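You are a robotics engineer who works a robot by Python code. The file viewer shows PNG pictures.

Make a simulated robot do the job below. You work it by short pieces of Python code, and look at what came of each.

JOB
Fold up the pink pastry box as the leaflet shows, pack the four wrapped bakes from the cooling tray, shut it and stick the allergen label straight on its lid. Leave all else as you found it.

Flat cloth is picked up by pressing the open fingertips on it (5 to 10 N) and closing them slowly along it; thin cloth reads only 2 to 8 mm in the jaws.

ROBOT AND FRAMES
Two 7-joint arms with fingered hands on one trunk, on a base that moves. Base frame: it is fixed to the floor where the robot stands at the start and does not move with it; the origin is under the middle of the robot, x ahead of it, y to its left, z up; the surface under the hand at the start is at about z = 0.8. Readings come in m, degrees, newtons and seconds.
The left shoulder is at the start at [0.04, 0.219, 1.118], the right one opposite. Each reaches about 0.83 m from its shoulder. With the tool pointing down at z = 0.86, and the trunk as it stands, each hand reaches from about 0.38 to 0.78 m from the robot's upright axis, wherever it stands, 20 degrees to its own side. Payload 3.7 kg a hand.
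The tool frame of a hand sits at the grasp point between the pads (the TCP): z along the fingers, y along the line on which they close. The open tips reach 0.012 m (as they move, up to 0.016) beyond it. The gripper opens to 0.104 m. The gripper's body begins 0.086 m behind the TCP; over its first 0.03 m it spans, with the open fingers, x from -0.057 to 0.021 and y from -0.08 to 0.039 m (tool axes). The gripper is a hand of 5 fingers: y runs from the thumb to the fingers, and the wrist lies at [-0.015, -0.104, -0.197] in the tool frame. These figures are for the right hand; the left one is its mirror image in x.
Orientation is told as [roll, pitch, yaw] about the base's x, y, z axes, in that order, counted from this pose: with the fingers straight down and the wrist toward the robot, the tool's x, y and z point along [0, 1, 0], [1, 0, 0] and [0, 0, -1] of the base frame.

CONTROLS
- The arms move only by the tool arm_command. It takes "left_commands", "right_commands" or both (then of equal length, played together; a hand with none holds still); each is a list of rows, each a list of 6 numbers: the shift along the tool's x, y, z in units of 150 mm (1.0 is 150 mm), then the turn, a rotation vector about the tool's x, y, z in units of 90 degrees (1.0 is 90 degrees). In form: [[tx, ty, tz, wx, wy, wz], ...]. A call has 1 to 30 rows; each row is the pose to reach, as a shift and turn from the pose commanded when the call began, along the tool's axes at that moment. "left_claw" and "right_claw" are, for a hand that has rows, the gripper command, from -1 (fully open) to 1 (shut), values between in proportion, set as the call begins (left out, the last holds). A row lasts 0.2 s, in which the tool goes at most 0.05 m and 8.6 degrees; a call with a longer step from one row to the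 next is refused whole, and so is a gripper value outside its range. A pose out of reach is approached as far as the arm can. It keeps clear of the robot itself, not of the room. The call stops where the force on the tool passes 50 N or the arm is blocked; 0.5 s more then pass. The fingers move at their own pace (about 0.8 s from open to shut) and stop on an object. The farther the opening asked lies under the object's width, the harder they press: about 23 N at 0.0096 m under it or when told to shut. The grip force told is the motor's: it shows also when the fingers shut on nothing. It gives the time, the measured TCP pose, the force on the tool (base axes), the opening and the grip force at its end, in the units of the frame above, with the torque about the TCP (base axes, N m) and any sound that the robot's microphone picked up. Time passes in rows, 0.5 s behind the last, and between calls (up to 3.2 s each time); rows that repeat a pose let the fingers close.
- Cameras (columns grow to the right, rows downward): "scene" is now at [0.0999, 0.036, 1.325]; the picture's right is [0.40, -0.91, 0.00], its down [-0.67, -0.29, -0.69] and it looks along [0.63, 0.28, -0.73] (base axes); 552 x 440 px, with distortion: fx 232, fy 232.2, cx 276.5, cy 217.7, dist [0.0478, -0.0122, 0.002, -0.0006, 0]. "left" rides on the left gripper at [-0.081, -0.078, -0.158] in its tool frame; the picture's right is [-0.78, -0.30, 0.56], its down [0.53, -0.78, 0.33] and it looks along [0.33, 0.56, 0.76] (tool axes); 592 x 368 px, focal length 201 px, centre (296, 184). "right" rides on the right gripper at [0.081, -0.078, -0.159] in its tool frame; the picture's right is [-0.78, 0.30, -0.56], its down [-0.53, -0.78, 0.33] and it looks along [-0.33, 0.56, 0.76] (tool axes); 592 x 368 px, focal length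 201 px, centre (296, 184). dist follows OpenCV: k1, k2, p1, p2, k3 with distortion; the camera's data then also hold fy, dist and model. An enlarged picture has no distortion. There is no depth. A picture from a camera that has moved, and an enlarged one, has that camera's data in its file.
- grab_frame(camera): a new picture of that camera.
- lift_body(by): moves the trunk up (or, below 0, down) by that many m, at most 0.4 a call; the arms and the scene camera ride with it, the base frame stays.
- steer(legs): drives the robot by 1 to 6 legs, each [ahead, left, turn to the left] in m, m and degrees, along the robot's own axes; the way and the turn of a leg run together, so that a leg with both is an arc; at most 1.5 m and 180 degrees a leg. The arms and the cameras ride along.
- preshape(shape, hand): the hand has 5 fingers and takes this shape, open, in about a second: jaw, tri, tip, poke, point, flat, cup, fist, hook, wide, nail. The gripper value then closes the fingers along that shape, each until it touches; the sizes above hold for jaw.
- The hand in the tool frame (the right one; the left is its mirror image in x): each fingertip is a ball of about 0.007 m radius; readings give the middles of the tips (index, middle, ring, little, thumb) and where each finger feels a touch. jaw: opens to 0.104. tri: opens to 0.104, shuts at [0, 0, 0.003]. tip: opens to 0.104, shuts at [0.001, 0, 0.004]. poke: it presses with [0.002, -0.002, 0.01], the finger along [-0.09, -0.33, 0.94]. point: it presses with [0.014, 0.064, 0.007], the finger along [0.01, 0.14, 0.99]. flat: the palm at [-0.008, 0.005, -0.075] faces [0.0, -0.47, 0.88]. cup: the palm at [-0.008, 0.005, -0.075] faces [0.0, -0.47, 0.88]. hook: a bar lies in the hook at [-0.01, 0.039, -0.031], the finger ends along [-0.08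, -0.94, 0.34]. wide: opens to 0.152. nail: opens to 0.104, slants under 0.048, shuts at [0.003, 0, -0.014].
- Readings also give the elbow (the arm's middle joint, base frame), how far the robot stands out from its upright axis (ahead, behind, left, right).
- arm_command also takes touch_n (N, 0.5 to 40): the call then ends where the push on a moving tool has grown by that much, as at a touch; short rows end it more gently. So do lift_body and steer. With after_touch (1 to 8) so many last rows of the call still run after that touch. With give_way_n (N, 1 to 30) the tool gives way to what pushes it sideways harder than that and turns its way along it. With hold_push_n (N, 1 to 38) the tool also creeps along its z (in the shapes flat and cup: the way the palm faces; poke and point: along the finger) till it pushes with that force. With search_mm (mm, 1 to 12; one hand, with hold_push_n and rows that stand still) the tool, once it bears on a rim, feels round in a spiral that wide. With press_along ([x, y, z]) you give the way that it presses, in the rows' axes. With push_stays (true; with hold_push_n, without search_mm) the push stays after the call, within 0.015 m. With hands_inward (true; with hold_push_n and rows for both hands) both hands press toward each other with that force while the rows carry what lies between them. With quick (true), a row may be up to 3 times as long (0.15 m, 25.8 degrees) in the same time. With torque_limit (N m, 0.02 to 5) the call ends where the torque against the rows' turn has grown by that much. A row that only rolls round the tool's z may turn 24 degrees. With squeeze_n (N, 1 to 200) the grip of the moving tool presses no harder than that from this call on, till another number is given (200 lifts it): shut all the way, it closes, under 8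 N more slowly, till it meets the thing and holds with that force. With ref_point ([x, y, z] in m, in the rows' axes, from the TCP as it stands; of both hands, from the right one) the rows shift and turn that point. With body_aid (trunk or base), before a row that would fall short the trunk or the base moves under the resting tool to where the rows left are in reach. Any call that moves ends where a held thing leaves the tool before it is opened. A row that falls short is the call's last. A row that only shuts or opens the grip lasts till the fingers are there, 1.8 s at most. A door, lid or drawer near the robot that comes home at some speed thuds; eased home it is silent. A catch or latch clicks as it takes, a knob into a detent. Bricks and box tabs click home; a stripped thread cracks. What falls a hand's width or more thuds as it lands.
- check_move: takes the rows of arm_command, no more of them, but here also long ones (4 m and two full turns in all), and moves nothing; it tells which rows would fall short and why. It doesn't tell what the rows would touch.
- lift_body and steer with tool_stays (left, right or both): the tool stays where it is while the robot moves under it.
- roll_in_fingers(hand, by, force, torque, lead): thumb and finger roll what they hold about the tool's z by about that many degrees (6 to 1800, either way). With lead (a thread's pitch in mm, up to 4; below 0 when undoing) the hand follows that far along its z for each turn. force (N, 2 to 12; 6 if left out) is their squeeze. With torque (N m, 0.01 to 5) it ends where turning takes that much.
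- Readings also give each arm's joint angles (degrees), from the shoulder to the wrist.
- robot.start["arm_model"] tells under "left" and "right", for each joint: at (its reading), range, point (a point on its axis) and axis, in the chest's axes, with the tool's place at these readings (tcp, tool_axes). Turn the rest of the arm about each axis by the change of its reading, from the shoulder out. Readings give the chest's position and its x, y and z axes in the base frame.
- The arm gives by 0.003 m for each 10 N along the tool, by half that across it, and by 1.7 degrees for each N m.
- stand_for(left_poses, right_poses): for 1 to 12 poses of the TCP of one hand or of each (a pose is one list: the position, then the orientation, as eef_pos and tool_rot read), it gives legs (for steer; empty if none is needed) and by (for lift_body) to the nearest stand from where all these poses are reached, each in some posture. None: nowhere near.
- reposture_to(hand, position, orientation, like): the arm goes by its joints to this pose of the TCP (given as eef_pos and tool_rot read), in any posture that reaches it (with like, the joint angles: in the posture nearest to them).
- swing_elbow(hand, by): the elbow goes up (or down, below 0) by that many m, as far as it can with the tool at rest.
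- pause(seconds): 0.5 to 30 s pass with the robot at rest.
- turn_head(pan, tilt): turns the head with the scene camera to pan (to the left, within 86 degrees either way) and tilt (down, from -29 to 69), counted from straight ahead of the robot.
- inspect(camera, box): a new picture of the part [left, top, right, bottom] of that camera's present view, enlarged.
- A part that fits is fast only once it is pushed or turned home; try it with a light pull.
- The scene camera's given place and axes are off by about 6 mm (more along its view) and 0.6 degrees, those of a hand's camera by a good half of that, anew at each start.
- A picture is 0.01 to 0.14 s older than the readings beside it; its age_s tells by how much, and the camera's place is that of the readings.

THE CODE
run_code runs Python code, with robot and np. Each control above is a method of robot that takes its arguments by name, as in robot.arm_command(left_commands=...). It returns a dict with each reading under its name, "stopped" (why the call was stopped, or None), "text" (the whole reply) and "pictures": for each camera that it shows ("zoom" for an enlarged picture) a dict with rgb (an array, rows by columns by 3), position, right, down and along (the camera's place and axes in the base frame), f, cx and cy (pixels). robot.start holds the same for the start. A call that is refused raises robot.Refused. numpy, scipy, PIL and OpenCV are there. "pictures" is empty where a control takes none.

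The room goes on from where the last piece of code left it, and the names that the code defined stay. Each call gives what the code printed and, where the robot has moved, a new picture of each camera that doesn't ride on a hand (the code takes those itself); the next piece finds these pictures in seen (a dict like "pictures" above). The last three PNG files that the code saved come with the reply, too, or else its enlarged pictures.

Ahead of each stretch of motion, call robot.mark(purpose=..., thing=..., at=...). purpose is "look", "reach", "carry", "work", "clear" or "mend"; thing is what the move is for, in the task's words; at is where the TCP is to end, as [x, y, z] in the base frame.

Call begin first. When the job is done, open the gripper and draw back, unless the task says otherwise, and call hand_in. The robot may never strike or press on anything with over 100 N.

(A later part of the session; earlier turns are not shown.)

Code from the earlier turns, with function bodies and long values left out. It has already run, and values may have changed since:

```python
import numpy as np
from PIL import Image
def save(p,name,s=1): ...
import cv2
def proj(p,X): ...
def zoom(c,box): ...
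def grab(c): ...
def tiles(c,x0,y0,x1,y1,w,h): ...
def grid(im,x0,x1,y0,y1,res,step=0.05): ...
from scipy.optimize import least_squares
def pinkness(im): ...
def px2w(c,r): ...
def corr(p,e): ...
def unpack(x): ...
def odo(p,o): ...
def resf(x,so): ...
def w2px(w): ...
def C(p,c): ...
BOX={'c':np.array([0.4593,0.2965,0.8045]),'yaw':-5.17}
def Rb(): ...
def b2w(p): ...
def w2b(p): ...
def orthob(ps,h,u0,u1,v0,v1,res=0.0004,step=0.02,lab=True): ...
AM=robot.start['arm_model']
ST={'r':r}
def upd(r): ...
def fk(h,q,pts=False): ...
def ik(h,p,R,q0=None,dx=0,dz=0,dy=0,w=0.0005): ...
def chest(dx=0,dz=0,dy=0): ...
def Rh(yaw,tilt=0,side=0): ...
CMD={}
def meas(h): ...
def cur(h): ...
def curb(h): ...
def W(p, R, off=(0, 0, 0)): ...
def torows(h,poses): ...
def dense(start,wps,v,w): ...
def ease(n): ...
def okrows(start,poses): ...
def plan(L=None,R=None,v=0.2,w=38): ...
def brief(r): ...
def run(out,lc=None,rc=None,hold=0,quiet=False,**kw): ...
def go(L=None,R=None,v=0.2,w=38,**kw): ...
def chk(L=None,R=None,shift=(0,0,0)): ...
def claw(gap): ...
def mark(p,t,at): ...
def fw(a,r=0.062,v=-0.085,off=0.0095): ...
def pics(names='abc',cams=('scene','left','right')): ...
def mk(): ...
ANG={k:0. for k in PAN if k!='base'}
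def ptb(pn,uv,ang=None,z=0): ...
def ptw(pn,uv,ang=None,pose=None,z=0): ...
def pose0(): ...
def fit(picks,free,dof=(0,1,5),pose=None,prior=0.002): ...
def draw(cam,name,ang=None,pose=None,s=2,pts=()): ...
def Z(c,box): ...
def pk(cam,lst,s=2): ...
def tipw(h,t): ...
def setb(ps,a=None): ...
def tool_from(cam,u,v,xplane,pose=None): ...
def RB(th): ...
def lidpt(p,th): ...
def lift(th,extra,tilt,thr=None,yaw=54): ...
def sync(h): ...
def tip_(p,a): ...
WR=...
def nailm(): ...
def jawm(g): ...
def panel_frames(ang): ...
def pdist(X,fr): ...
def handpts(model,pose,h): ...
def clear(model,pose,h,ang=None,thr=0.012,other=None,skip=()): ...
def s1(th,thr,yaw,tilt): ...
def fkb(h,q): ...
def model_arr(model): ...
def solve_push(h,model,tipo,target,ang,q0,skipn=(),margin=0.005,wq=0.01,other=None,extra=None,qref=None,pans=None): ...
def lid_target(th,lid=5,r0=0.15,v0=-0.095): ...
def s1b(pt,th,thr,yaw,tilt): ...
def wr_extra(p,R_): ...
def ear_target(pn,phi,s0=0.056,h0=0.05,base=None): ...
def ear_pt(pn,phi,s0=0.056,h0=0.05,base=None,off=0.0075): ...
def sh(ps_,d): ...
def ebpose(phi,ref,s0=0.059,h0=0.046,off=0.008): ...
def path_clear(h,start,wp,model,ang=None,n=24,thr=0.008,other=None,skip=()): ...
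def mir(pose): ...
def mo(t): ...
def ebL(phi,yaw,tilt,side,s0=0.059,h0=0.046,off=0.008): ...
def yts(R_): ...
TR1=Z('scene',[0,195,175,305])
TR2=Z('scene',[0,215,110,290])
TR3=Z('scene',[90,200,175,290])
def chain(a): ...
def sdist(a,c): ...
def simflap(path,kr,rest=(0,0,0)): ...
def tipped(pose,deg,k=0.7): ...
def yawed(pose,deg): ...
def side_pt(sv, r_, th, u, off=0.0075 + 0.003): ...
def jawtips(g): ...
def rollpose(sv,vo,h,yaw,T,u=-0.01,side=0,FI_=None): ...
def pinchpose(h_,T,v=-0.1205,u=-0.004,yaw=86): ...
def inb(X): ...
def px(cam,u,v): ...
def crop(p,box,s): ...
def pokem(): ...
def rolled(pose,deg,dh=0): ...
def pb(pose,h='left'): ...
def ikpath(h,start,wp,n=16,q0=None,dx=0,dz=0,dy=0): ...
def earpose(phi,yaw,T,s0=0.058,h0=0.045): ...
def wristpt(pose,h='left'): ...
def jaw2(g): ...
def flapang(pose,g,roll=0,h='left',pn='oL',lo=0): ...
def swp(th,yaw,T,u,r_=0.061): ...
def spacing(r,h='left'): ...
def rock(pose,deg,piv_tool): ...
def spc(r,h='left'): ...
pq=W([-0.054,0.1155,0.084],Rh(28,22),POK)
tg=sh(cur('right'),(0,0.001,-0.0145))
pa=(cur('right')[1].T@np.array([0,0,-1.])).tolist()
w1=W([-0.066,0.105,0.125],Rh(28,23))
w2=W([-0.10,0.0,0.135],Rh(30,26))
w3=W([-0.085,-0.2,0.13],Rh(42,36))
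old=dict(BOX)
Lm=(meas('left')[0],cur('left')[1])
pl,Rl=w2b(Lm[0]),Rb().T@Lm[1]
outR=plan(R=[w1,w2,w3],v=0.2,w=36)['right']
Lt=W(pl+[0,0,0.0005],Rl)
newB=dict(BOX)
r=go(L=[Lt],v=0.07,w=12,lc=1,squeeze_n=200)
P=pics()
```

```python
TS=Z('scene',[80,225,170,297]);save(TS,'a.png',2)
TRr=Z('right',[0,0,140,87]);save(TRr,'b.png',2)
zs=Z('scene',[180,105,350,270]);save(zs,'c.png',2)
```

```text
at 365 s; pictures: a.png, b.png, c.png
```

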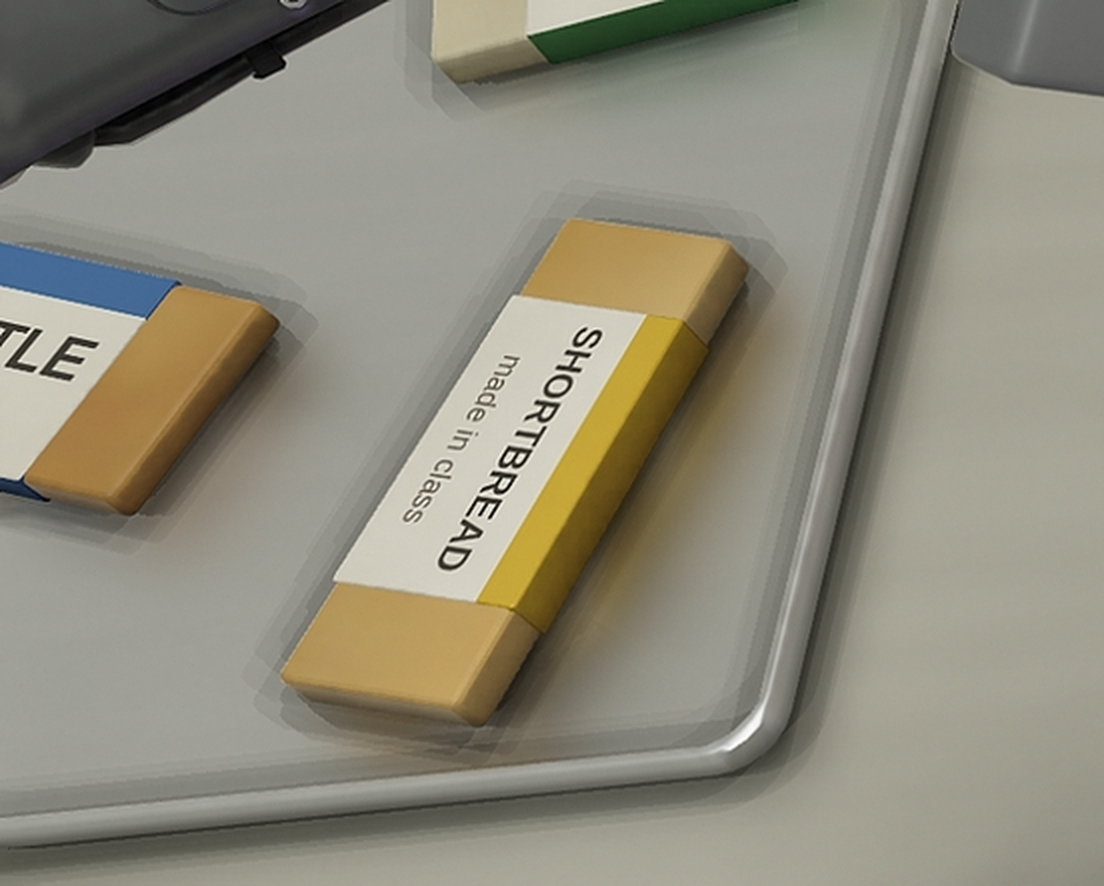

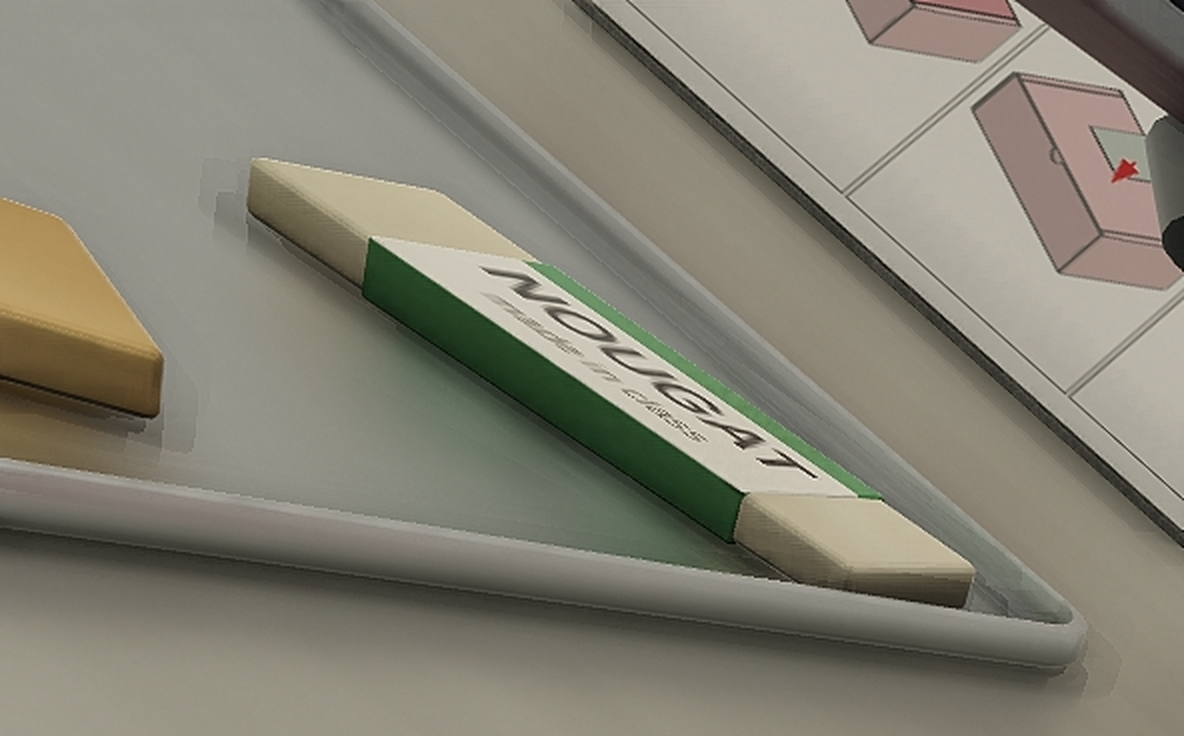

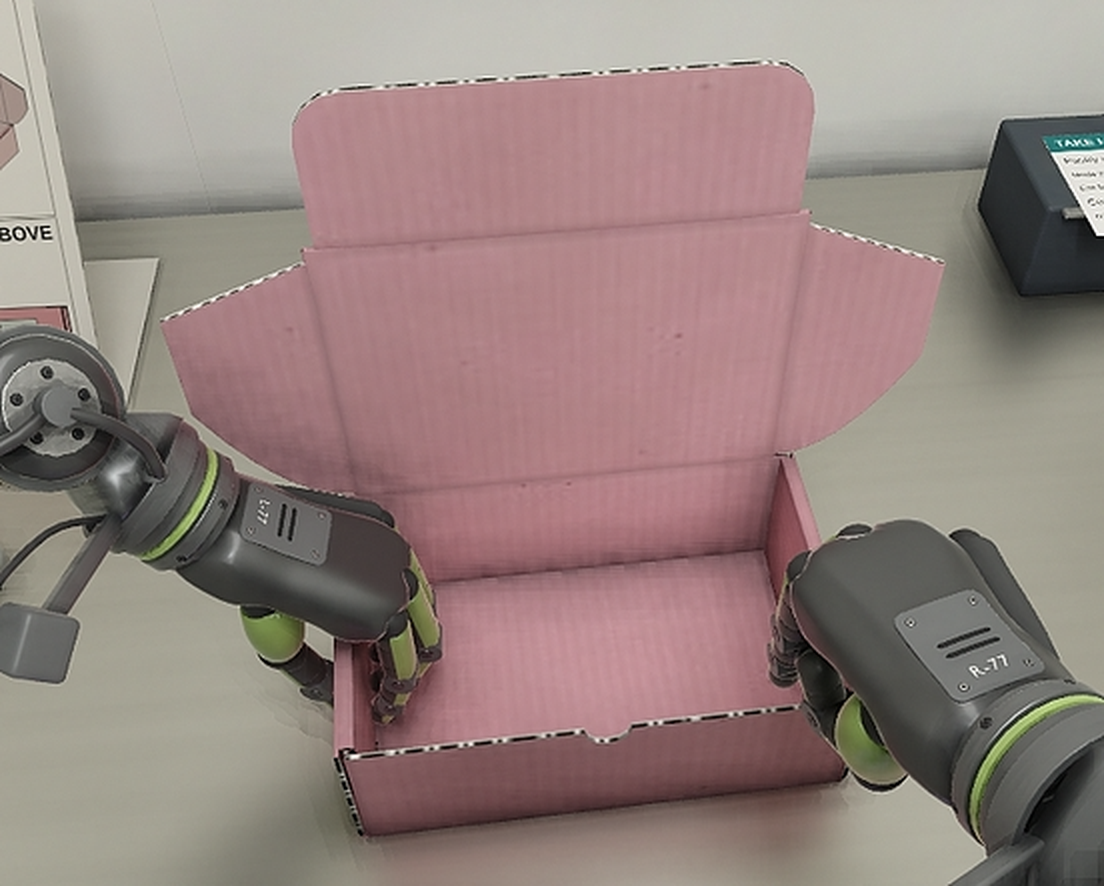

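```python
def barpt(b,k):
    x,y,yaw,l,s,w,T,z0=b;a_={'l':l,'s':s}[k[1]]*(1 if k[0]=='+' else -1);c=np.radians(yaw);ww=w*(1 if k[2]=='+' else -1)
    return np.array([x+a_*np.cos(c)-ww*np.sin(c),y+a_*np.sin(c)+ww*np.cos(c),z0+(T if k[3]=='T' else 0)])
def fitbar(obs,b0,free=(0,1,2,3,4,5,6),s=2):
    b0=np.array(b0,float);free=list(free)
    def f(x):
        b=b0.copy();b[free]=x;o=[]
        for cam,k,u,v in obs:
            X=barpt(b,k);d=(X-cam['position'])@cam['along']
            o+=list((proj(cam,X)[0]-((u+.5)/s-.5,(v+.5)/s-.5))/cam['f']*d*1000)
        return np.array(o)
    r_=least_squares(f,b0[free],x_scale=[1 if i==2 else .001 for i in free]);b=b0.copy();b[free]=r_.x
    print(b.round(4),'res',np.linalg.norm(f(r_.x).reshape(-1,2),axis=1).round(1));return b
def O(cam,d): return [(cam,k,*v) for k,v in d.items()]
oN=O(TR3,{'-s+T':(467,176),'+s+T':(706,116),'+s-T':(711,203),'-s-T':(466,265),'-s-0':(486,288),'+s-0':(725,225),'-l+T':(392,196),'-l-T':(390,284),'+l+T':(778,100),'+l-T':(785,183)})
oN2=O(TRr,{'-s-T':(371,236),'-s+T':(540,262),'+s-T':(744,492),'+s+T':(883,498),'-s-0':(363,296),'+s-0':(733,543),'-l-T':(252,158),'+l+T':(976,572),'+l-T':(850,570)})
oS=O(TS,{'-s-T':(513,295),'-s+T':(686,320),'+s+T':(514,607),'+s-T':(332,581),'-s+0':(708,345),'+s+0':(544,633),'-l-T':(569,217),'-l+T':(729,239),'+l+T':(462,701),'+l-T':(279,677)})
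oS2=O(TRr,{'-l+T':(164,356),'-l+0':(158,420),'-l-T':(58,213)})
oT=O(TR2,{'-s+T':(709,340),'+s+T':(941,388),'+s-T':(807,560),'-s-T':(566,507),'+s-0':(830,579),'-s-0':(590,524),'-l+T':(642,327),'+l+T':(1011,404),'+l-T':(884,574),'-l-T':(499,491)})
oB=O(TR2,{'-s+T':(401,302),'+s+T':(336,485),'+s-T':(97,535),'-s-T':(173,349),'-s+0':(435,324),'+s+0':(372,507),'-l+T':(417,253),'-l-T':(201,297),'+l-T':(78,595),'+l+T':(314,544)})
fitbar(oN+oN2,[0.49,0.75,-60,.06,.036,.02,.015,0.803],range(8));fitbar(oS+oS2,[0.35,0.72,180,.06,.036,.02,.015,0.803],range(8))
BAR={}
BAR['N']=fitbar(oN,[0.49,0.75,-60,.06,.036,.02,.015,0.8035]);BAR['S']=fitbar(oS,[0.35,0.72,180,.06,.036,.02,.015,0.8035])
BAR['T']=fitbar(oT,[0.35,0.85,-90,.06,.036,.03,.015,0.8035]);BAR['B']=fitbar(oB,[0.35,1.0,200,.05,.03,.03,.015,0.8035])
ANG.update(oL=90,sL=88,iL=92,eFL=90,eBL=90)
pks=pk(zs,[(348,757,'F',(-0.157,0.1205)),(605,740,'F',(-0.147,0)),(303,250,'lid',(0.31,0.1125)),(809,211,'lid',(0.31,-0.1125)),(162,321,'wL',(0.28,0.181)),(943,264,'wR',(0.28,-0.181)),(364,834,'base',(-0.082,0.124)),(842,780,'base',(-0.082,-0.124))])
pks+=pk(P['r'],[(243,256,'F',(-0.157,0.1205)),(588,537,'F',(-0.157,-0.1205)),(430,420,'F',(-0.147,0)),(527,82,'lid',(0.31,0.1125)),(741,285,'lid',(0.31,-0.1125)),(431,55,'wL',(0.28,0.181)),(520,594,'base',(-0.082,-0.124)),(207,352,'base',(-0.082,0.124))])
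pks+=pk(P['l'],[(500,60,'F',(-0.157,-0.1205)),(676,243,'F',(-0.157,0.1205)),(357,227,'B',(0.157,-0.1205)),(32,39,'lid',(0.31,-0.1125))])
ps,a=fit(pks,['F','B','lid','wL','wR']);setb(ps,a)
```

```text
[  0.4765   0.7353 -62.8546   0.0547   0.0341   0.0171   0.0117   0.805 ] res [1.8 1.7 0.6 1.2 1.2 1.  1.4 1.5 1.4 1.2 0.9 2.6 1.  1.  1.2 0.7 1.3 1.9 1.4]
[  0.3448   0.7046 178.0339   0.0533   0.0339   0.0197   0.0117   0.807 ] res [0.6 0.5 0.7 0.7 0.6 0.3 1.8 1.4 0.1 1.  1.  0.8 1.4]
[  0.4791   0.737  -62.9663   0.0551   0.0341   0.0175   0.0115   0.8035] res [0.5 0.3 0.3 0.  0.2 0.4 0.3 0.6 0.3 0.3]
[  0.3467   0.7074 178.1929   0.0546   0.0342   0.0198   0.0117   0.8035] res [0.6 0.5 0.4 0.8 0.1 0.2 1.  0.3 0.6 0.6]
[  0.3557   0.8403 -95.2401   0.0544   0.0342   0.0247   0.0089   0.8035] res [0.3 0.4 0.3 0.1 0.8 0.4 0.1 0.2 0.9 0.7]
[  0.3477   0.969  203.3354   0.0446   0.0281   0.0254   0.0117   0.8035] res [0.2 0.2 0.6 1.1 0.6 0.1 0.4 0.7 0.8 0.6]
pose [ 0.4958  0.337   0.8035  0.      0.     14.6668] {'F': 85.6, 'B': 90.9, 'lid': -1.8, 'wL': 0.8, 'wR': 3.1} res mm [2.1 1.2 2.7 2.5 2.4 0.7 1.4 1.4 3.4 0.7 6.  2.3 1.7 2.4 1.8 1.3 1.7 2.1 4.8 7.4]
at 365 s; pictures: none, as the robot has not moved
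```

```python
draw(zs,'a.png');draw(P['r'],'c.png');draw(P['l'],'b.png')
def Wb(p,yaw,tilt=0,side=0,off=(0,0,0)):
    R_=Rh(yaw,tilt,side);return np.array(p,float)-R_@np.array(off,float),R_
def ikbest(h,pose,seeds):
    out=[]
    for q0 in seeds:
        q,e,ed,J=ik(h,*pose,q0=q0)
        rg=np.array(AM[h]['range']);out.append((round(e,4),np.round(q).astype(int).tolist(),int(np.min([q-rg[:,0],rg[:,1]-q])),J[3].round(2).tolist()))
    return out
qs=[ST['r']['left_joint angles'],[20,30,-55,125,-4,-95,61],[20,20,0,90,0,-80,0],[30,40,30,90,0,-80,-40]]
for k,psi in [('N',27),('S',88),('S',-92),('T',-5),('B',113)]:
    for dz in (0.012,0.07):
        b=BAR[k];print(k,psi,dz)
        for o in ikbest('left',Wb([b[0],b[1],0.805+dz],psi,2 if dz<0.02 else 8),qs): print('   ',o)
for psi in (0,-90):
    for h_,T in ((0.012,2),(0.05,3),(0.11,12)):
        print('box',psi,h_)
        for o in ikbest('left',W([0.01,0,h_],Rh(psi,T)),qs[:2]): print('   ',o)
```

```text
N 27 0.012
    (np.float64(0.0085), [102, 63, -147, 83, -42, 3, 172], 0, [0.14, 0.78, 1.19])
    (np.float64(0.0), [23, 54, -28, 95, 30, -63, 46], 49, [0.08, 0.75, 1.01])
    (np.float64(0.0), [18, 18, 14, 95, 9, -77, 7], 37, [0.12, 0.6, 0.9])
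    (np.float64(0.0), [21, 7, 24, 95, 1, -78, -6], 30, [0.15, 0.55, 0.89])
N 27 0.07
    (np.float64(0.01), [111, 70, -147, 89, -50, 4, 172], 0, [0.1, 0.8, 1.21])
    (np.float64(0.0), [23, 59, -26, 104, 29, -66, 51], 40, [0.07, 0.77, 1.03])
    (np.float64(0.0), [18, 18, 15, 104, 9, -81, 7], 34, [0.12, 0.61, 0.9])
    (np.float64(0.0), [22, 8, 24, 104, 2, -82, -5], 30, [0.15, 0.56, 0.9])
S 88 0.012
    (np.float64(0.0), [53, 65, -79, 114, 38, -103, 133], 12, [0.11, 0.78, 1.09])
    (np.float64(0.0), [14, 47, -26, 114, 11, -115, 105], 0, [0.07, 0.72, 0.97])
    (np.float64(0.0), [9, -1, 14, 114, -39, -101, 51], 13, [0.09, 0.5, 0.87])
    (np.float64(0.0), [11, -9, 21, 114, -45, -95, 44], 13, [0.11, 0.46, 0.88])
S 88 0.07
    (np.float64(0.0), [56, 64, -75, 120, 37, -115, 131], 0, [0.12, 0.78, 1.1])
    (np.float64(0.0), [56, 64, -75, 120, 37, -115, 131], 0, [0.12, 0.78, 1.1])
    (np.float64(0.0), [12, 1, 9, 120, -46, -108, 47], 7, [0.11, 0.51, 0.87])
    (np.float64(0.0), [14, -7, 15, 120, -51, -101, 41], 13, [0.12, 0.47, 0.88])
S -92 0.012
    (np.float64(0.0), [51, 70, -69, 76, -59, 78, 76], 37, [0.09, 0.79, 1.11])
    (np.float64(0.0), [20, 43, 2, 76, 79, -111, -98], 3, [0.09, 0.72, 0.97])
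    (np.float64(0.0), [20, 44, 0, 76, 81, -110, -98], 5, [0.09, 0.72, 0.97])
    (np.float64(0.0), [20, 39, 7, 76, 74, -115, -100], 0, [0.1, 0.7, 0.96])
S -92 0.07
    (np.float64(0.0), [55, 72, -66, 76, -53, 86, 77], 29, [0.08, 0.8, 1.12])
    (np.float64(0.0), [24, 47, 1, 76, 91, -115, -93], 0, [0.1, 0.73, 0.99])
    (np.float64(0.0), [24, 47, 1, 76, 91, -115, -93], 0, [0.1, 0.73, 0.99])
    (np.float64(0.0), [24, 47, 1, 76, 91, -115, -93], 0, [0.1, 0.73, 0.99])
T -5 0.012
    (np.float64(0.0), [51, 89, -83, 87, -64, 21, 146], 26, [0.0, 0.81, 1.17])
    (np.float64(0.0), [-3, 43, 28, 88, 62, -72, -35], 43, [0.0, 0.71, 0.95])
    (np.float64(0.0), [7, 31, 39, 88, 48, -85, -45], 30, [0.05, 0.67, 0.92])
    (np.float64(0.0), [17, 21, 49, 88, 35, -94, -55], 20, [0.1, 0.63, 0.91])
T -5 0.07
    (np.float64(0.0), [57, 96, -84, 94, -58, 21, 142], 30, [-0.03, 0.8, 1.19])
    (np.float64(0.0), [-1, 40, 37, 94, 63, -79, -36], 35, [0.01, 0.7, 0.95])
    (np.float64(0.0), [9, 31, 44, 94, 51, -90, -43], 24, [0.06, 0.67, 0.92])
    (np.float64(0.0), [19, 22, 52, 94, 39, -100, -53], 15, [0.11, 0.64, 0.91])
B 113 0.012
    (np.float64(0.0), [80, 66, -111, 63, -119, 74, -63], 35, [0.13, 0.79, 1.15])
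    (np.float64(0.0), [29, 51, -13, 63, 12, -94, 91], 21, [0.11, 0.75, 1.01])
    (np.float64(0.0), [31, 30, 23, 63, -25, -91, 68], 24, [0.16, 0.67, 0.96])
    (np.float64(0.0), [36, 23, 35, 63, -39, -86, 61], 29, [0.19, 0.64, 0.96])
B 113 0.07
    (np.float64(0.0), [87, 69, -111, 71, -125, 85, -63], 30, [0.12, 0.79, 1.17])
    (np.float64(0.0), [31, 53, -13, 71, 7, -102, 89], 13, [0.11, 0.75, 1.02])
    (np.float64(0.0), [33, 30, 21, 71, -31, -97, 65], 18, [0.16, 0.67, 0.96])
    (np.float64(0.0), [37, 23, 32, 71, -44, -91, 58], 23, [0.19, 0.64, 0.96])
box 0 0.012
    (np.float64(0.0), [87, 11, -119, 96, 42, -70, 112], 27, [0.33, 0.57, 1.15])
    (np.float64(0.0), [35, 8, -54, 96, -1, -91, 60], 23, [0.21, 0.54, 0.93])
box 0 0.05
    (np.float64(0.0), [96, 10, -123, 100, 47, -69, 115], 24, [0.33, 0.57, 1.2])
    (np.float64(0.0), [38, 8, -53, 100, 0, -96, 59], 18, [0.22, 0.54, 0.94])
box 0 0.11
    (np.float64(0.0), [104, 9, -124, 108, 45, -76, 122], 23, [0.33, 0.56, 1.25])
    (np.float64(0.0), [42, 9, -56, 108, -4, -102, 61], 13, [0.24, 0.55, 0.95])
box -90 0.012
    (np.float64(0.0), [63, 25, -79, 78, -89, 52, 139], 33, [0.27, 0.64, 1.05])
    (np.float64(0.0), [40, 11, -36, 78, 60, -79, -49], 34, [0.23, 0.57, 0.95])
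box -90 0.05
    (np.float64(0.0), [66, 27, -78, 82, -88, 54, 142], 30, [0.27, 0.65, 1.06])
    (np.float64(0.0), [42, 12, -35, 82, 62, -83, -45], 32, [0.24, 0.57, 0.96])
box -90 0.11
    (np.float64(0.0), [67, 32, -73, 87, -80, 53, 139], 32, [0.26, 0.67, 1.08])
    (np.float64(0.0), [42, 12, -27, 87, 68, -85, -44], 29, [0.24, 0.57, 0.96])
at 365 s; pictures: a.png, c.png, b.png
```

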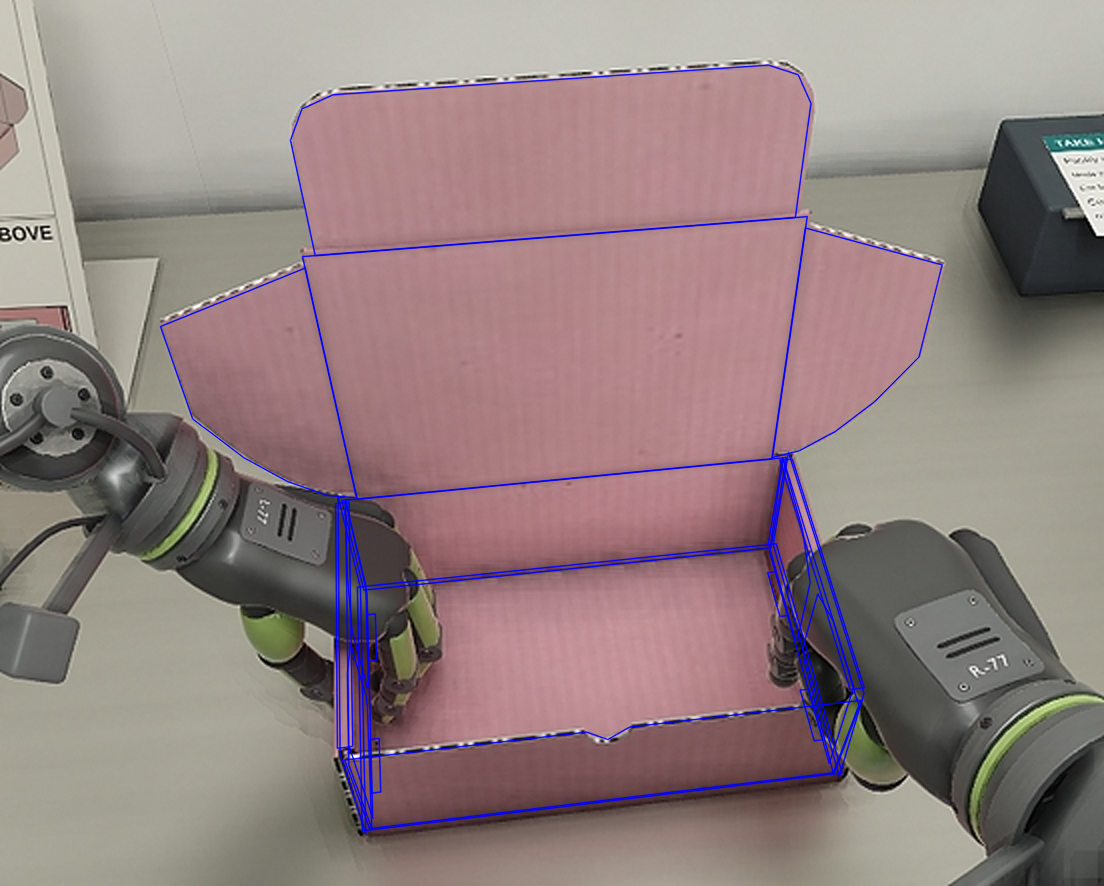

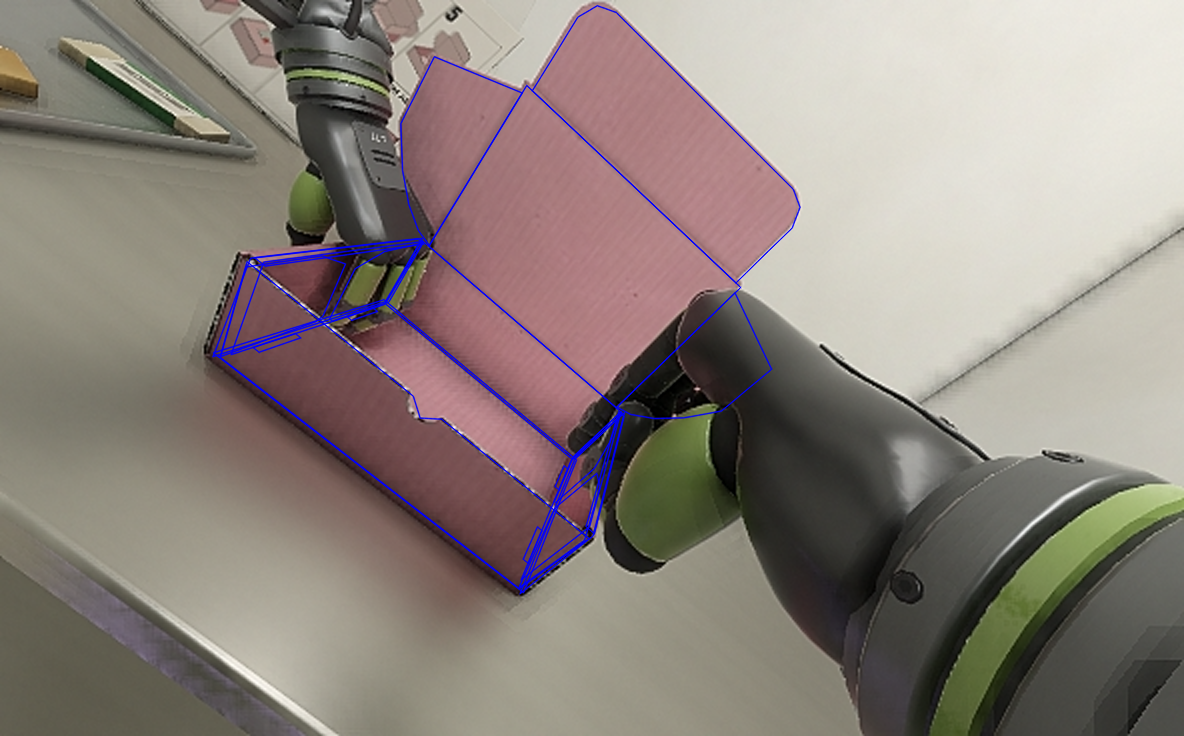

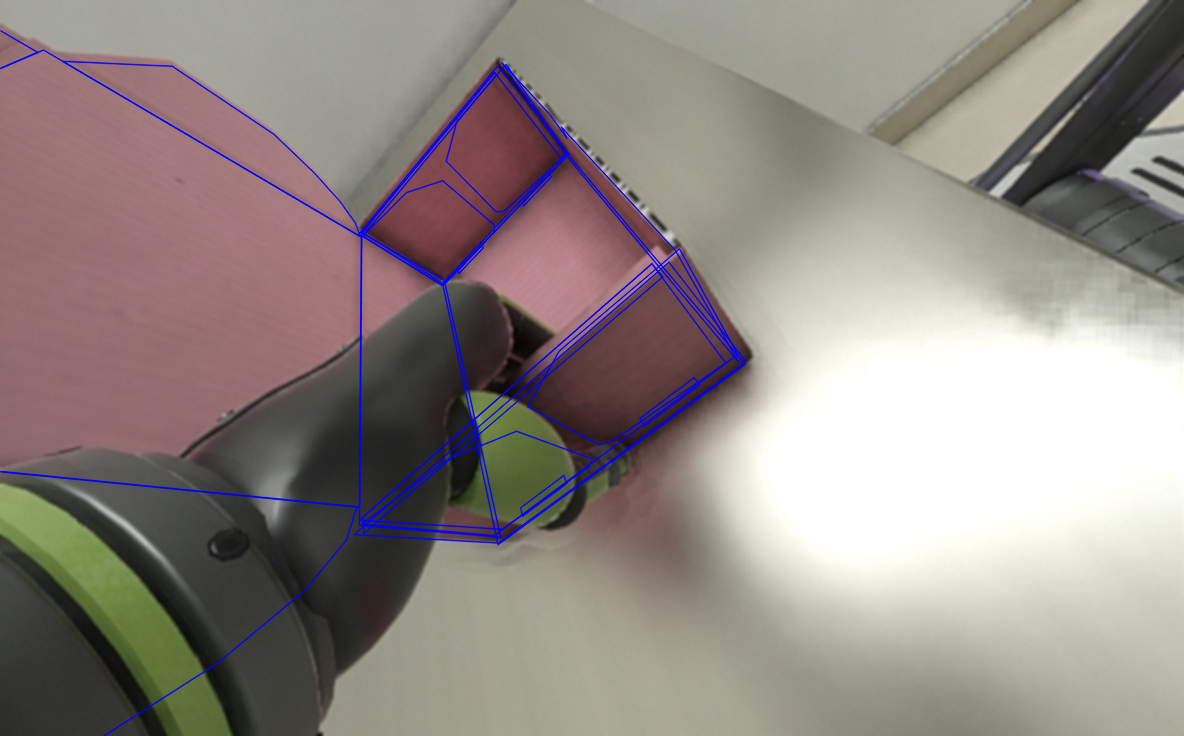

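```python
ZT=0.8055
for k in BAR:
    b=BAR[k];c=TR1['position'];t=(ZT+b[6]-c[2])/(b[7]+b[6]-c[2]);b[:2]=c[:2]+(b[:2]-c[:2])*t;b[7]=ZT;print(k,b.round(4))
CMD.pop('left',None);sync('left');print(pb(cur('left')))
XO=0.008
def pickpose(k,psi,dz,T=1.0):
    b=BAR[k];return Wb([b[0],b[1],ZT+0.0115+dz],psi,T,off=(XO,0,0))
c0=cur('left')
a1=sh(c0,(-0.003,0.001,0.045));a2=sh(c0,(-0.015,0.012,0.092));a2=(a2[0],Rh(-74,4))
a3=Wb([0.39,0.61,0.90],-84,4)
a4=pickpose('S',-91.8,0.04)
path_clear('left',c0,[a1,a2,a3,a4],jaw2(0.064),n=24,thr=0.008,skip=('base','table'))
chk(L=[a1,a2,a3,a4,pickpose('S',-91.8,0)])
```

```text
N [  0.4778   0.7353 -62.9663   0.0551   0.0341   0.0175   0.0115   0.8055]
S [  0.3459   0.7059 178.1929   0.0546   0.0342   0.0198   0.0117   0.8055]
T [  0.3548   0.8383 -95.2401   0.0544   0.0342   0.0247   0.0089   0.8055]
B [  0.3468   0.9666 203.3354   0.0446   0.0281   0.0254   0.0117   0.8055]
(array([-0.0067,  0.1206,  0.013 ]), array([-96.6,   2.3,   0.1]))
 0.00 [-0.007  0.121  0.013] {'hand/sL': 7, 'handI/sL': 7, 'hand/iL': 7, 'handI/iL': 7}
every row is in reach
left fingertips at the last pose, as now bent (base frame): [[0.331, 0.697, 0.814], [0.349, 0.698, 0.815], [0.365, 0.698, 0.82], [0.381, 0.697, 0.831], [0.337, 0.716, 0.816]]
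at 365 s; pictures: scene
```

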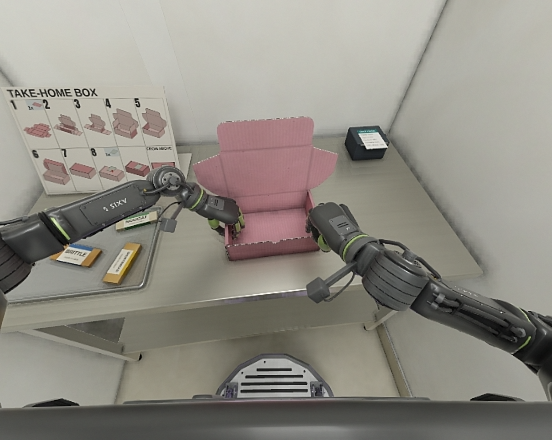

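```python
mark('reach','shortbread',pickpose('S',-91.8,0)[0])
out=plan(L=[a1,a2,a3,a4],v=0.2,w=36);out['left']=[c0]+out['left']
r=run(out,lc=claw(0.062))
print(r['left_fingertips'])
def drawbar(cam,name,bars,s=2,pts=()):
    im=cv2.resize(cam['rgb'],None,fx=s,fy=s,interpolation=cv2.INTER_CUBIC)
    for b in bars:
        for ks in (['-l-T','-l+T','+l+T','+l-T'],['-s-T','-s+T','+s+T','+s-T'],['-s-T','-s-0','+s-0','+s-T'],['-s+T','-s+0','+s+0','+s+T']):
            X=np.array([barpt(b,k) for k in ks])
            if ((X-cam['position'])@cam['along']).min()<0.03: continue
            cv2.polylines(im,[((proj(cam,X)+0.5)*s*8-4).astype(np.int32)],True,(0,0,255),1,cv2.LINE_AA,3)
    for X in pts:
        u,v=(proj(cam,X)[0]+0.5)*s;cv2.drawMarker(im,(int(u),int(v)),(255,0,0),cv2.MARKER_CROSS,12,1)
    Image.fromarray(im).save(name)
P=pics();drawbar(P['l'],'b.png',BAR.values())
```

```text
t=369.4 stopped=None
 l p=[-0.0587  0.399   0.0492] rpy=[   0.3   -1.  -106.4] F=[-1.4 -0.2 -1.2] gap=0.0597 gf=0.1 q=[ 53  75 -67  84 -59  79  81]
 r p=[-0.1026 -0.0723  0.137 ] rpy=[ -0.5 -28.9  14.9] F=[ 1.2 -0.6 -0.5] gap=0.0000 gf=0.2 q=[ 25  45 -54 144  -2 -70  54]
 # left joints allow a turn about the tool's z of: [270.0, -70.0]
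[[-0.0064, 0.0377, 0.0038], [0.011, 0.0377, 0.0044], [0.0283, 0.0374, 0.0001], [0.0419, 0.0407, -0.0116], [0.0002, -0.0386, 0.0031]]
at 369 s; pictures: scene, a.png, c.png, b.png
```

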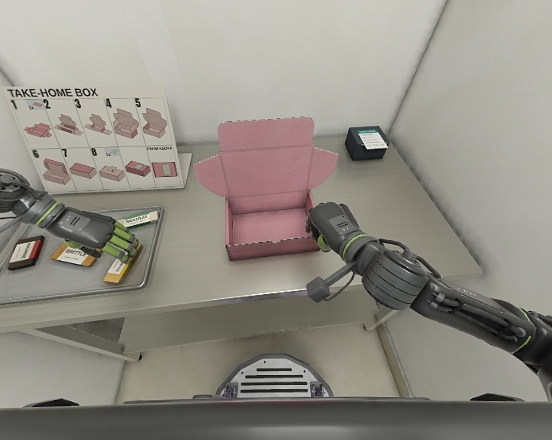

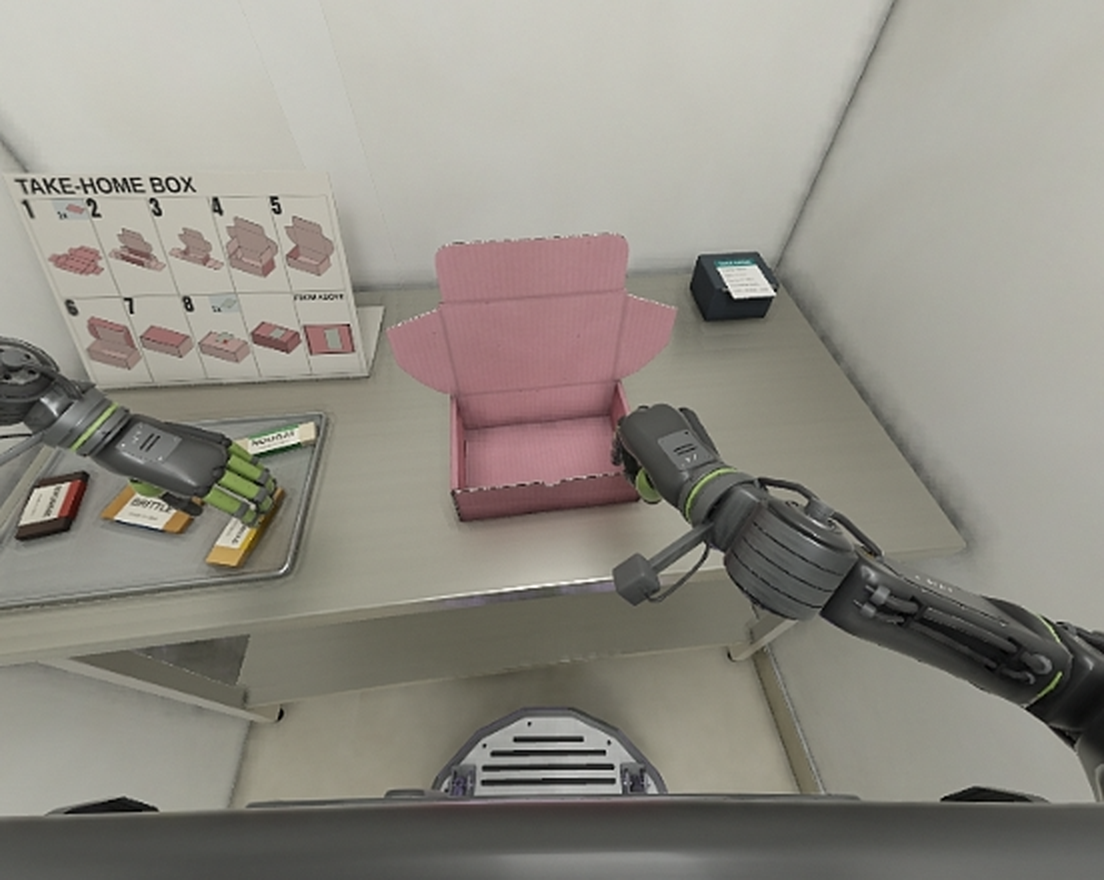

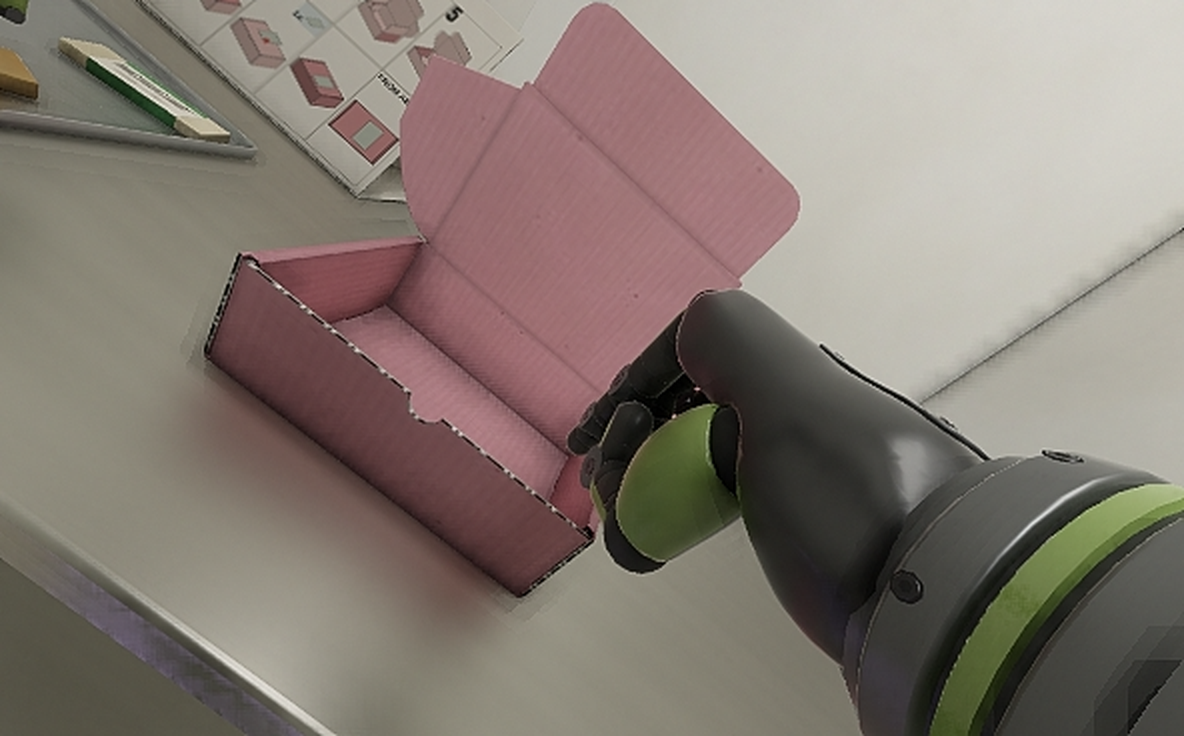

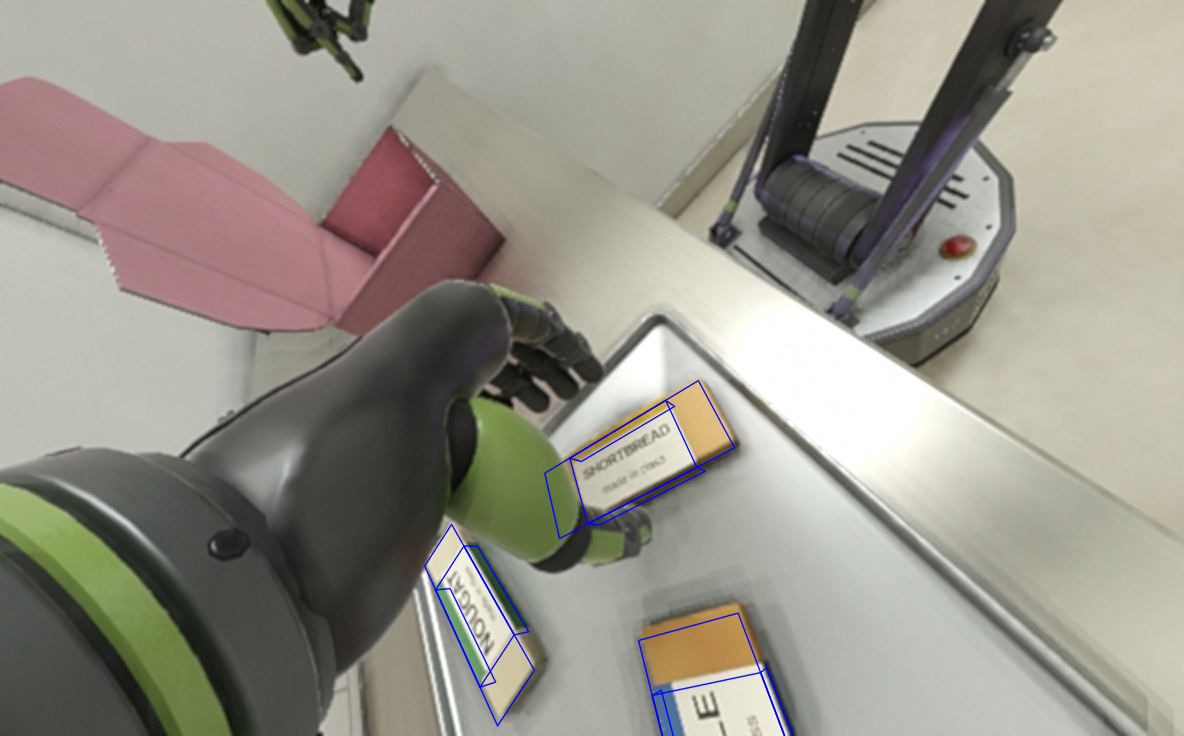

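```python
print(sync('left'))
tg=pickpose('S',-91.8,-0.005)
ps_=plan(L=[tg],v=0.05)['left']
rows=torows('left',ps_)
up=(cur('left')[1].T@np.array([0,0,0.002]))/0.15
rows.append((np.array(rows[-1])+np.concatenate([up,[0,0,0]])).tolist())
r=upd(robot.arm_command(left_commands=rows,touch_n=3,after_touch=1));brief(r)
CMD.pop('left',None);print(sync('left'),meas('left')[0],cur('left')[0]);print(r['left_fingertips'])
```

```text
[ 0.0001 -0.0022  0.0048]
t=371.8 stopped=stopped in row 6 (left hand): the force on the tool changed by as much as was asked; the commanded pose now lies on the row's line, as far along as the tool got
 l p=[-0.0602  0.3994  0.013 ] rpy=[   0.    -0.6 -106.4] F=[-0.7 -0.1  1. ] gap=0.0598 gf=0.0 q=[ 49  72 -68  81 -60  76  78]
 r p=[-0.1023 -0.0722  0.1368] rpy=[ -0.5 -28.9  14.9] F=[-0.2  0.5  0.4] gap=0.0000 gf=0.1 q=[ 25  45 -54 144  -2 -70  54]
 # left joints allow a turn about the tool's z of: [270.0, -60.0]
 # stopped in row 6 (left hand): the force on the tool changed by as much as was asked; the commanded pose now lies on the row's line, as far along as the tool got
[ 0.0009 -0.0022  0.0022] [0.3364 0.7082 0.8165] [0.3373 0.706  0.8187]
[[-0.0064, 0.0377, 0.0038], [0.011, 0.0377, 0.0044], [0.0283, 0.0374, 0.0001], [0.0419, 0.0407, -0.0116], [0.0002, -0.0386, 0.0031]]
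at 372 s; pictures: scene
```

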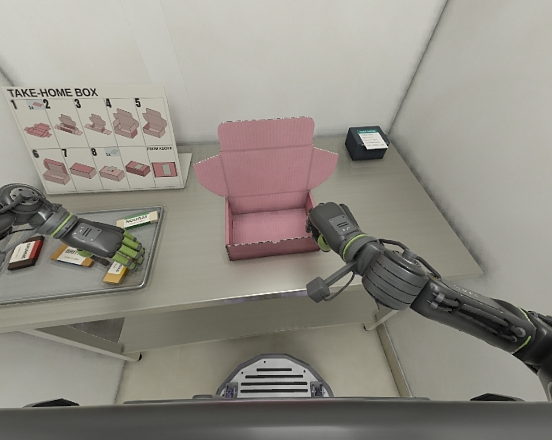

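```python
r=run({'left':[cur('left')]*2},lc=1,squeeze_n=8)
print(spc(r))
pl=C(grab('left'),'left');drawbar(pl,'b.png',[BAR['S']])
```

```text
t=373.9 stopped=None
 l p=[-0.0583  0.3994  0.0146] rpy=[   0.    -0.5 -106.4] F=[ 0.5 -0.5  0.1] gap=0.0335 gf=7.9 q=[ 50  72 -68  81 -60  76  78]
 r p=[-0.1026 -0.0724  0.1369] rpy=[ -0.5 -28.9  14.9] F=[-0.2 -0.8  0.6] gap=0.0000 gf=0.0 q=[ 25  45 -54 144  -2 -70  54]
 # left_mean force: [0.12, 0.36, 1.46]
 # left_touch: [[-0.006, 0.0164, 0.004], [0.011, 0.0172, 0.0039], [0.0284, 0.0158, -0.0008], -, [-0.0012, -0.0233, 0.0055]]
 # right_mean force: [0.05, -0.08, 0.09]
 # left joints allow a turn about the tool's z of: [270.0, -60.0]
0.0398
at 374 s; pictures: scene, b.png
```

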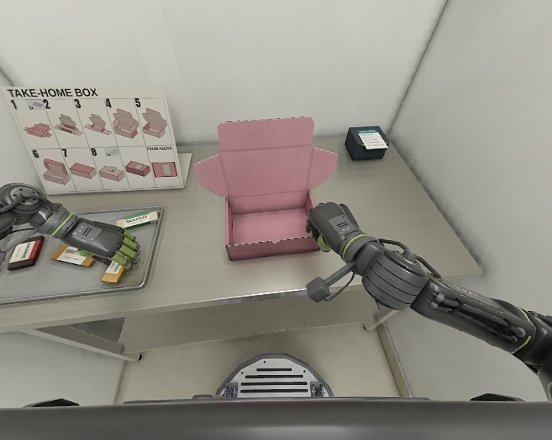

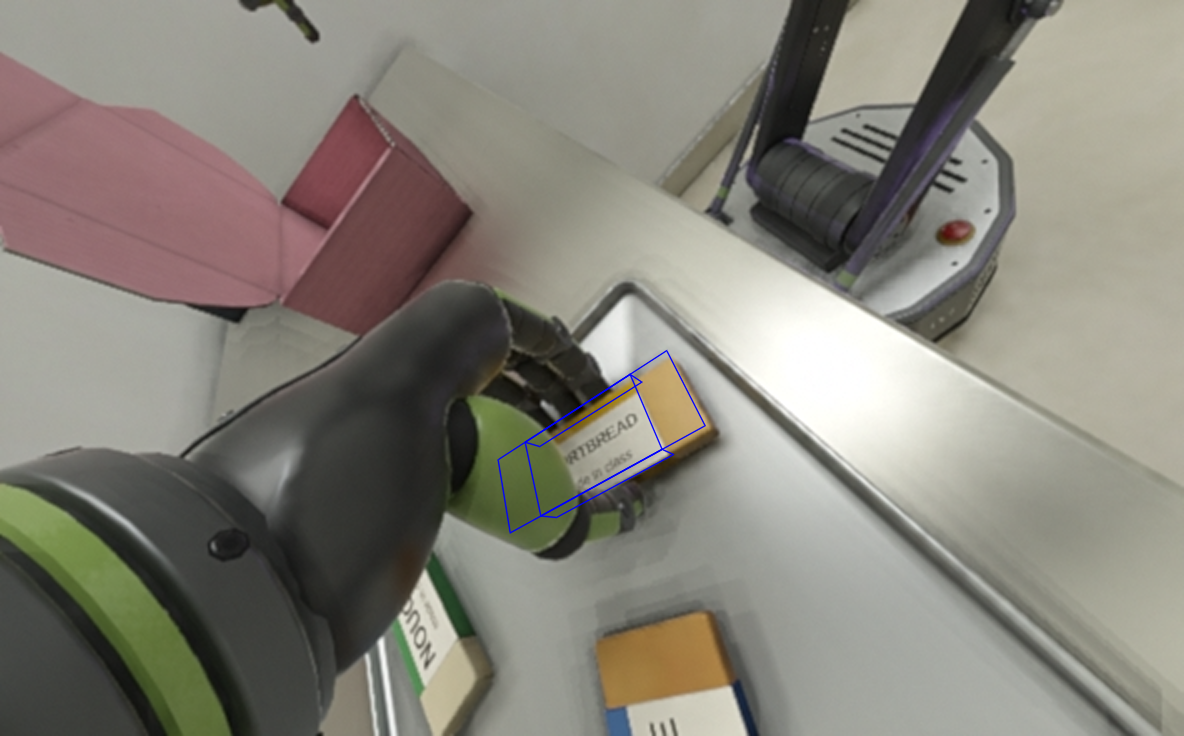

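```python
def barm(k,y0=0.0):
    b=BAR[k];return [('bar',(-(XO-b[3]+0.005),y0+s_*(b[5]-0.005),0.008),(-(XO+b[3]-0.005),y0+s_*(b[5]-0.005),0.008),0.005) for s_ in (-1,0,1)]
sync('left');c0=cur('left')
pS=W([0.009,-0.042,0.0125],Rh(-90,0.5),(XO,-0.003,0))
b1=sh(c0,(0.002,-0.006,0.04));b2=W([-0.035,0.29,0.10],Rh(-101,3));b3=W([-0.015,0.13,0.118],Rh(-93,4));b4=W([-0.003,-0.02,0.105],Rh(-90,3));b5=sh(pS,(0,0.002,0.05))
wp=[b1,b2,b3,b4,b5,pS]
oth=handpts(pokem(),meas('right'),'right')
path_clear('left',c0,wp,jaw2(0.04)+barm('S'),n=40,thr=0.012,other=oth,skip=('table','base'))
chk(L=wp)
```

```text
0.77 [-0.005  0.004  0.11 ] {'wrist/tuck': 9}
 0.79 [-0.004 -0.008  0.108] {'wrist/tuck': 6}
 0.82 [-0.003 -0.018  0.106] {'wrist/tuck': 4}
 0.85 [-0.002 -0.027  0.1  ] {'wrist/tuck': 0}
 0.87 [-0.    -0.036  0.086] {'wrist/tuck': -5}
 0.90 [ 0.001 -0.042  0.071] {'wrist/tuck': -8}
 0.92 [ 0.001 -0.043  0.056] {'wrist/tuck': -8}
 0.95 [ 0.001 -0.044  0.042] {'wrist/lid': 8, 'wrist/tuck': -8}
 0.97 [ 0.001 -0.045  0.028] {'wrist/lid': -2, 'wrist/tuck': -9}
 1.00 [ 0.001 -0.045  0.013] {'wrist/lid': -8, 'wrist/tuck': -9}
every row is in reach
left fingertips at the last pose, as now bent (base frame): [[0.506, 0.27, 0.814], [0.523, 0.274, 0.814], [0.539, 0.279, 0.818], [0.552, 0.285, 0.83], [0.5, 0.32, 0.815]]
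at 374 s; pictures: scene
```

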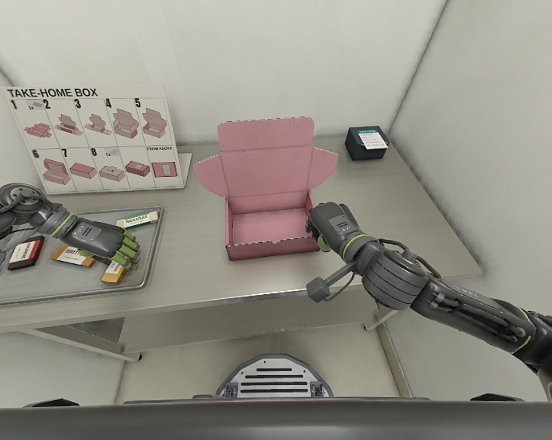

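```python
WR[:]=[x if x[0]!='wrist' else ('wrist',(-0.015,-0.104,-0.197),(-0.015,-0.104,-0.197),0.055) for x in WR]
pS=W([0.007,-0.042,0.0125],Rh(-87,0.5),(XO,-0.003,0))
b2=W([-0.04,0.29,0.10],Rh(-99,3));b3=W([-0.02,0.13,0.118],Rh(-90,4));b4=W([-0.006,-0.02,0.105],Rh(-87,3));b5=sh(pS,(0,0.002,0.05))
wp=[b1,b2,b3,b4,b5,sh(pS,(0,0,0.012))]
path_clear('left',c0,wp,jaw2(0.04)+barm('S'),n=40,thr=0.014,other=oth,skip=('table','base'))
mark('carry','shortbread',pS[0])
r=go(L=wp,v=0.2,w=30)
sync('left')
r=go(L=[pS],v=0.03)
P=pics()
```

```text
t=378.0 stopped=None
 l p=[-0.0039 -0.0433  0.0265] rpy=[ -0.2  -0.8 -87.4] F=[ 0.1  0.6 -1.2] gap=0.0326 gf=7.9 q=[ 65  20 -80  80 -97  52 152]
 r p=[-0.1031 -0.073   0.1379] rpy=[ -0.5 -29.1  14.8] F=[ 0.5 -0.  -0.4] gap=0.0000 gf=0.1 q=[ 25  45 -54 144  -2 -70  54]
 # left_touch: [[-0.0059, 0.0172, 0.0047], [0.0112, 0.0167, 0.0044], [0.0267, 0.0176, 0.0005], -, [0.0001, -0.0224, 0.0033]]
 # left joints allow a turn about the tool's z of: [70.0, -10.0]
t=378.9 stopped=None
 l p=[-0.0001 -0.0441  0.012 ] rpy=[ -0.1  -0.7 -86.9] F=[ 0.3 -1.   0.1] gap=0.0326 gf=7.5 q=[ 63  20 -80  78 -97  51 151]
 r p=[-0.1031 -0.073   0.138 ] rpy=[ -0.5 -29.1  14.8] F=[-0.9 -0.2  0.7] gap=0.0000 gf=0.1 q=[ 25  45 -54 144  -2 -70  54]
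 # left_touch: [[-0.0056, 0.0172, 0.0039], [0.0102, 0.0172, 0.0035], [0.0269, 0.0173, 0.0012], -, [0.0009, -0.0224, 0.0019]]
 # left joints allow a turn about the tool's z of: [60.0, -10.0]
at 379 s; pictures: scene, a.png, b.png, c.png
```

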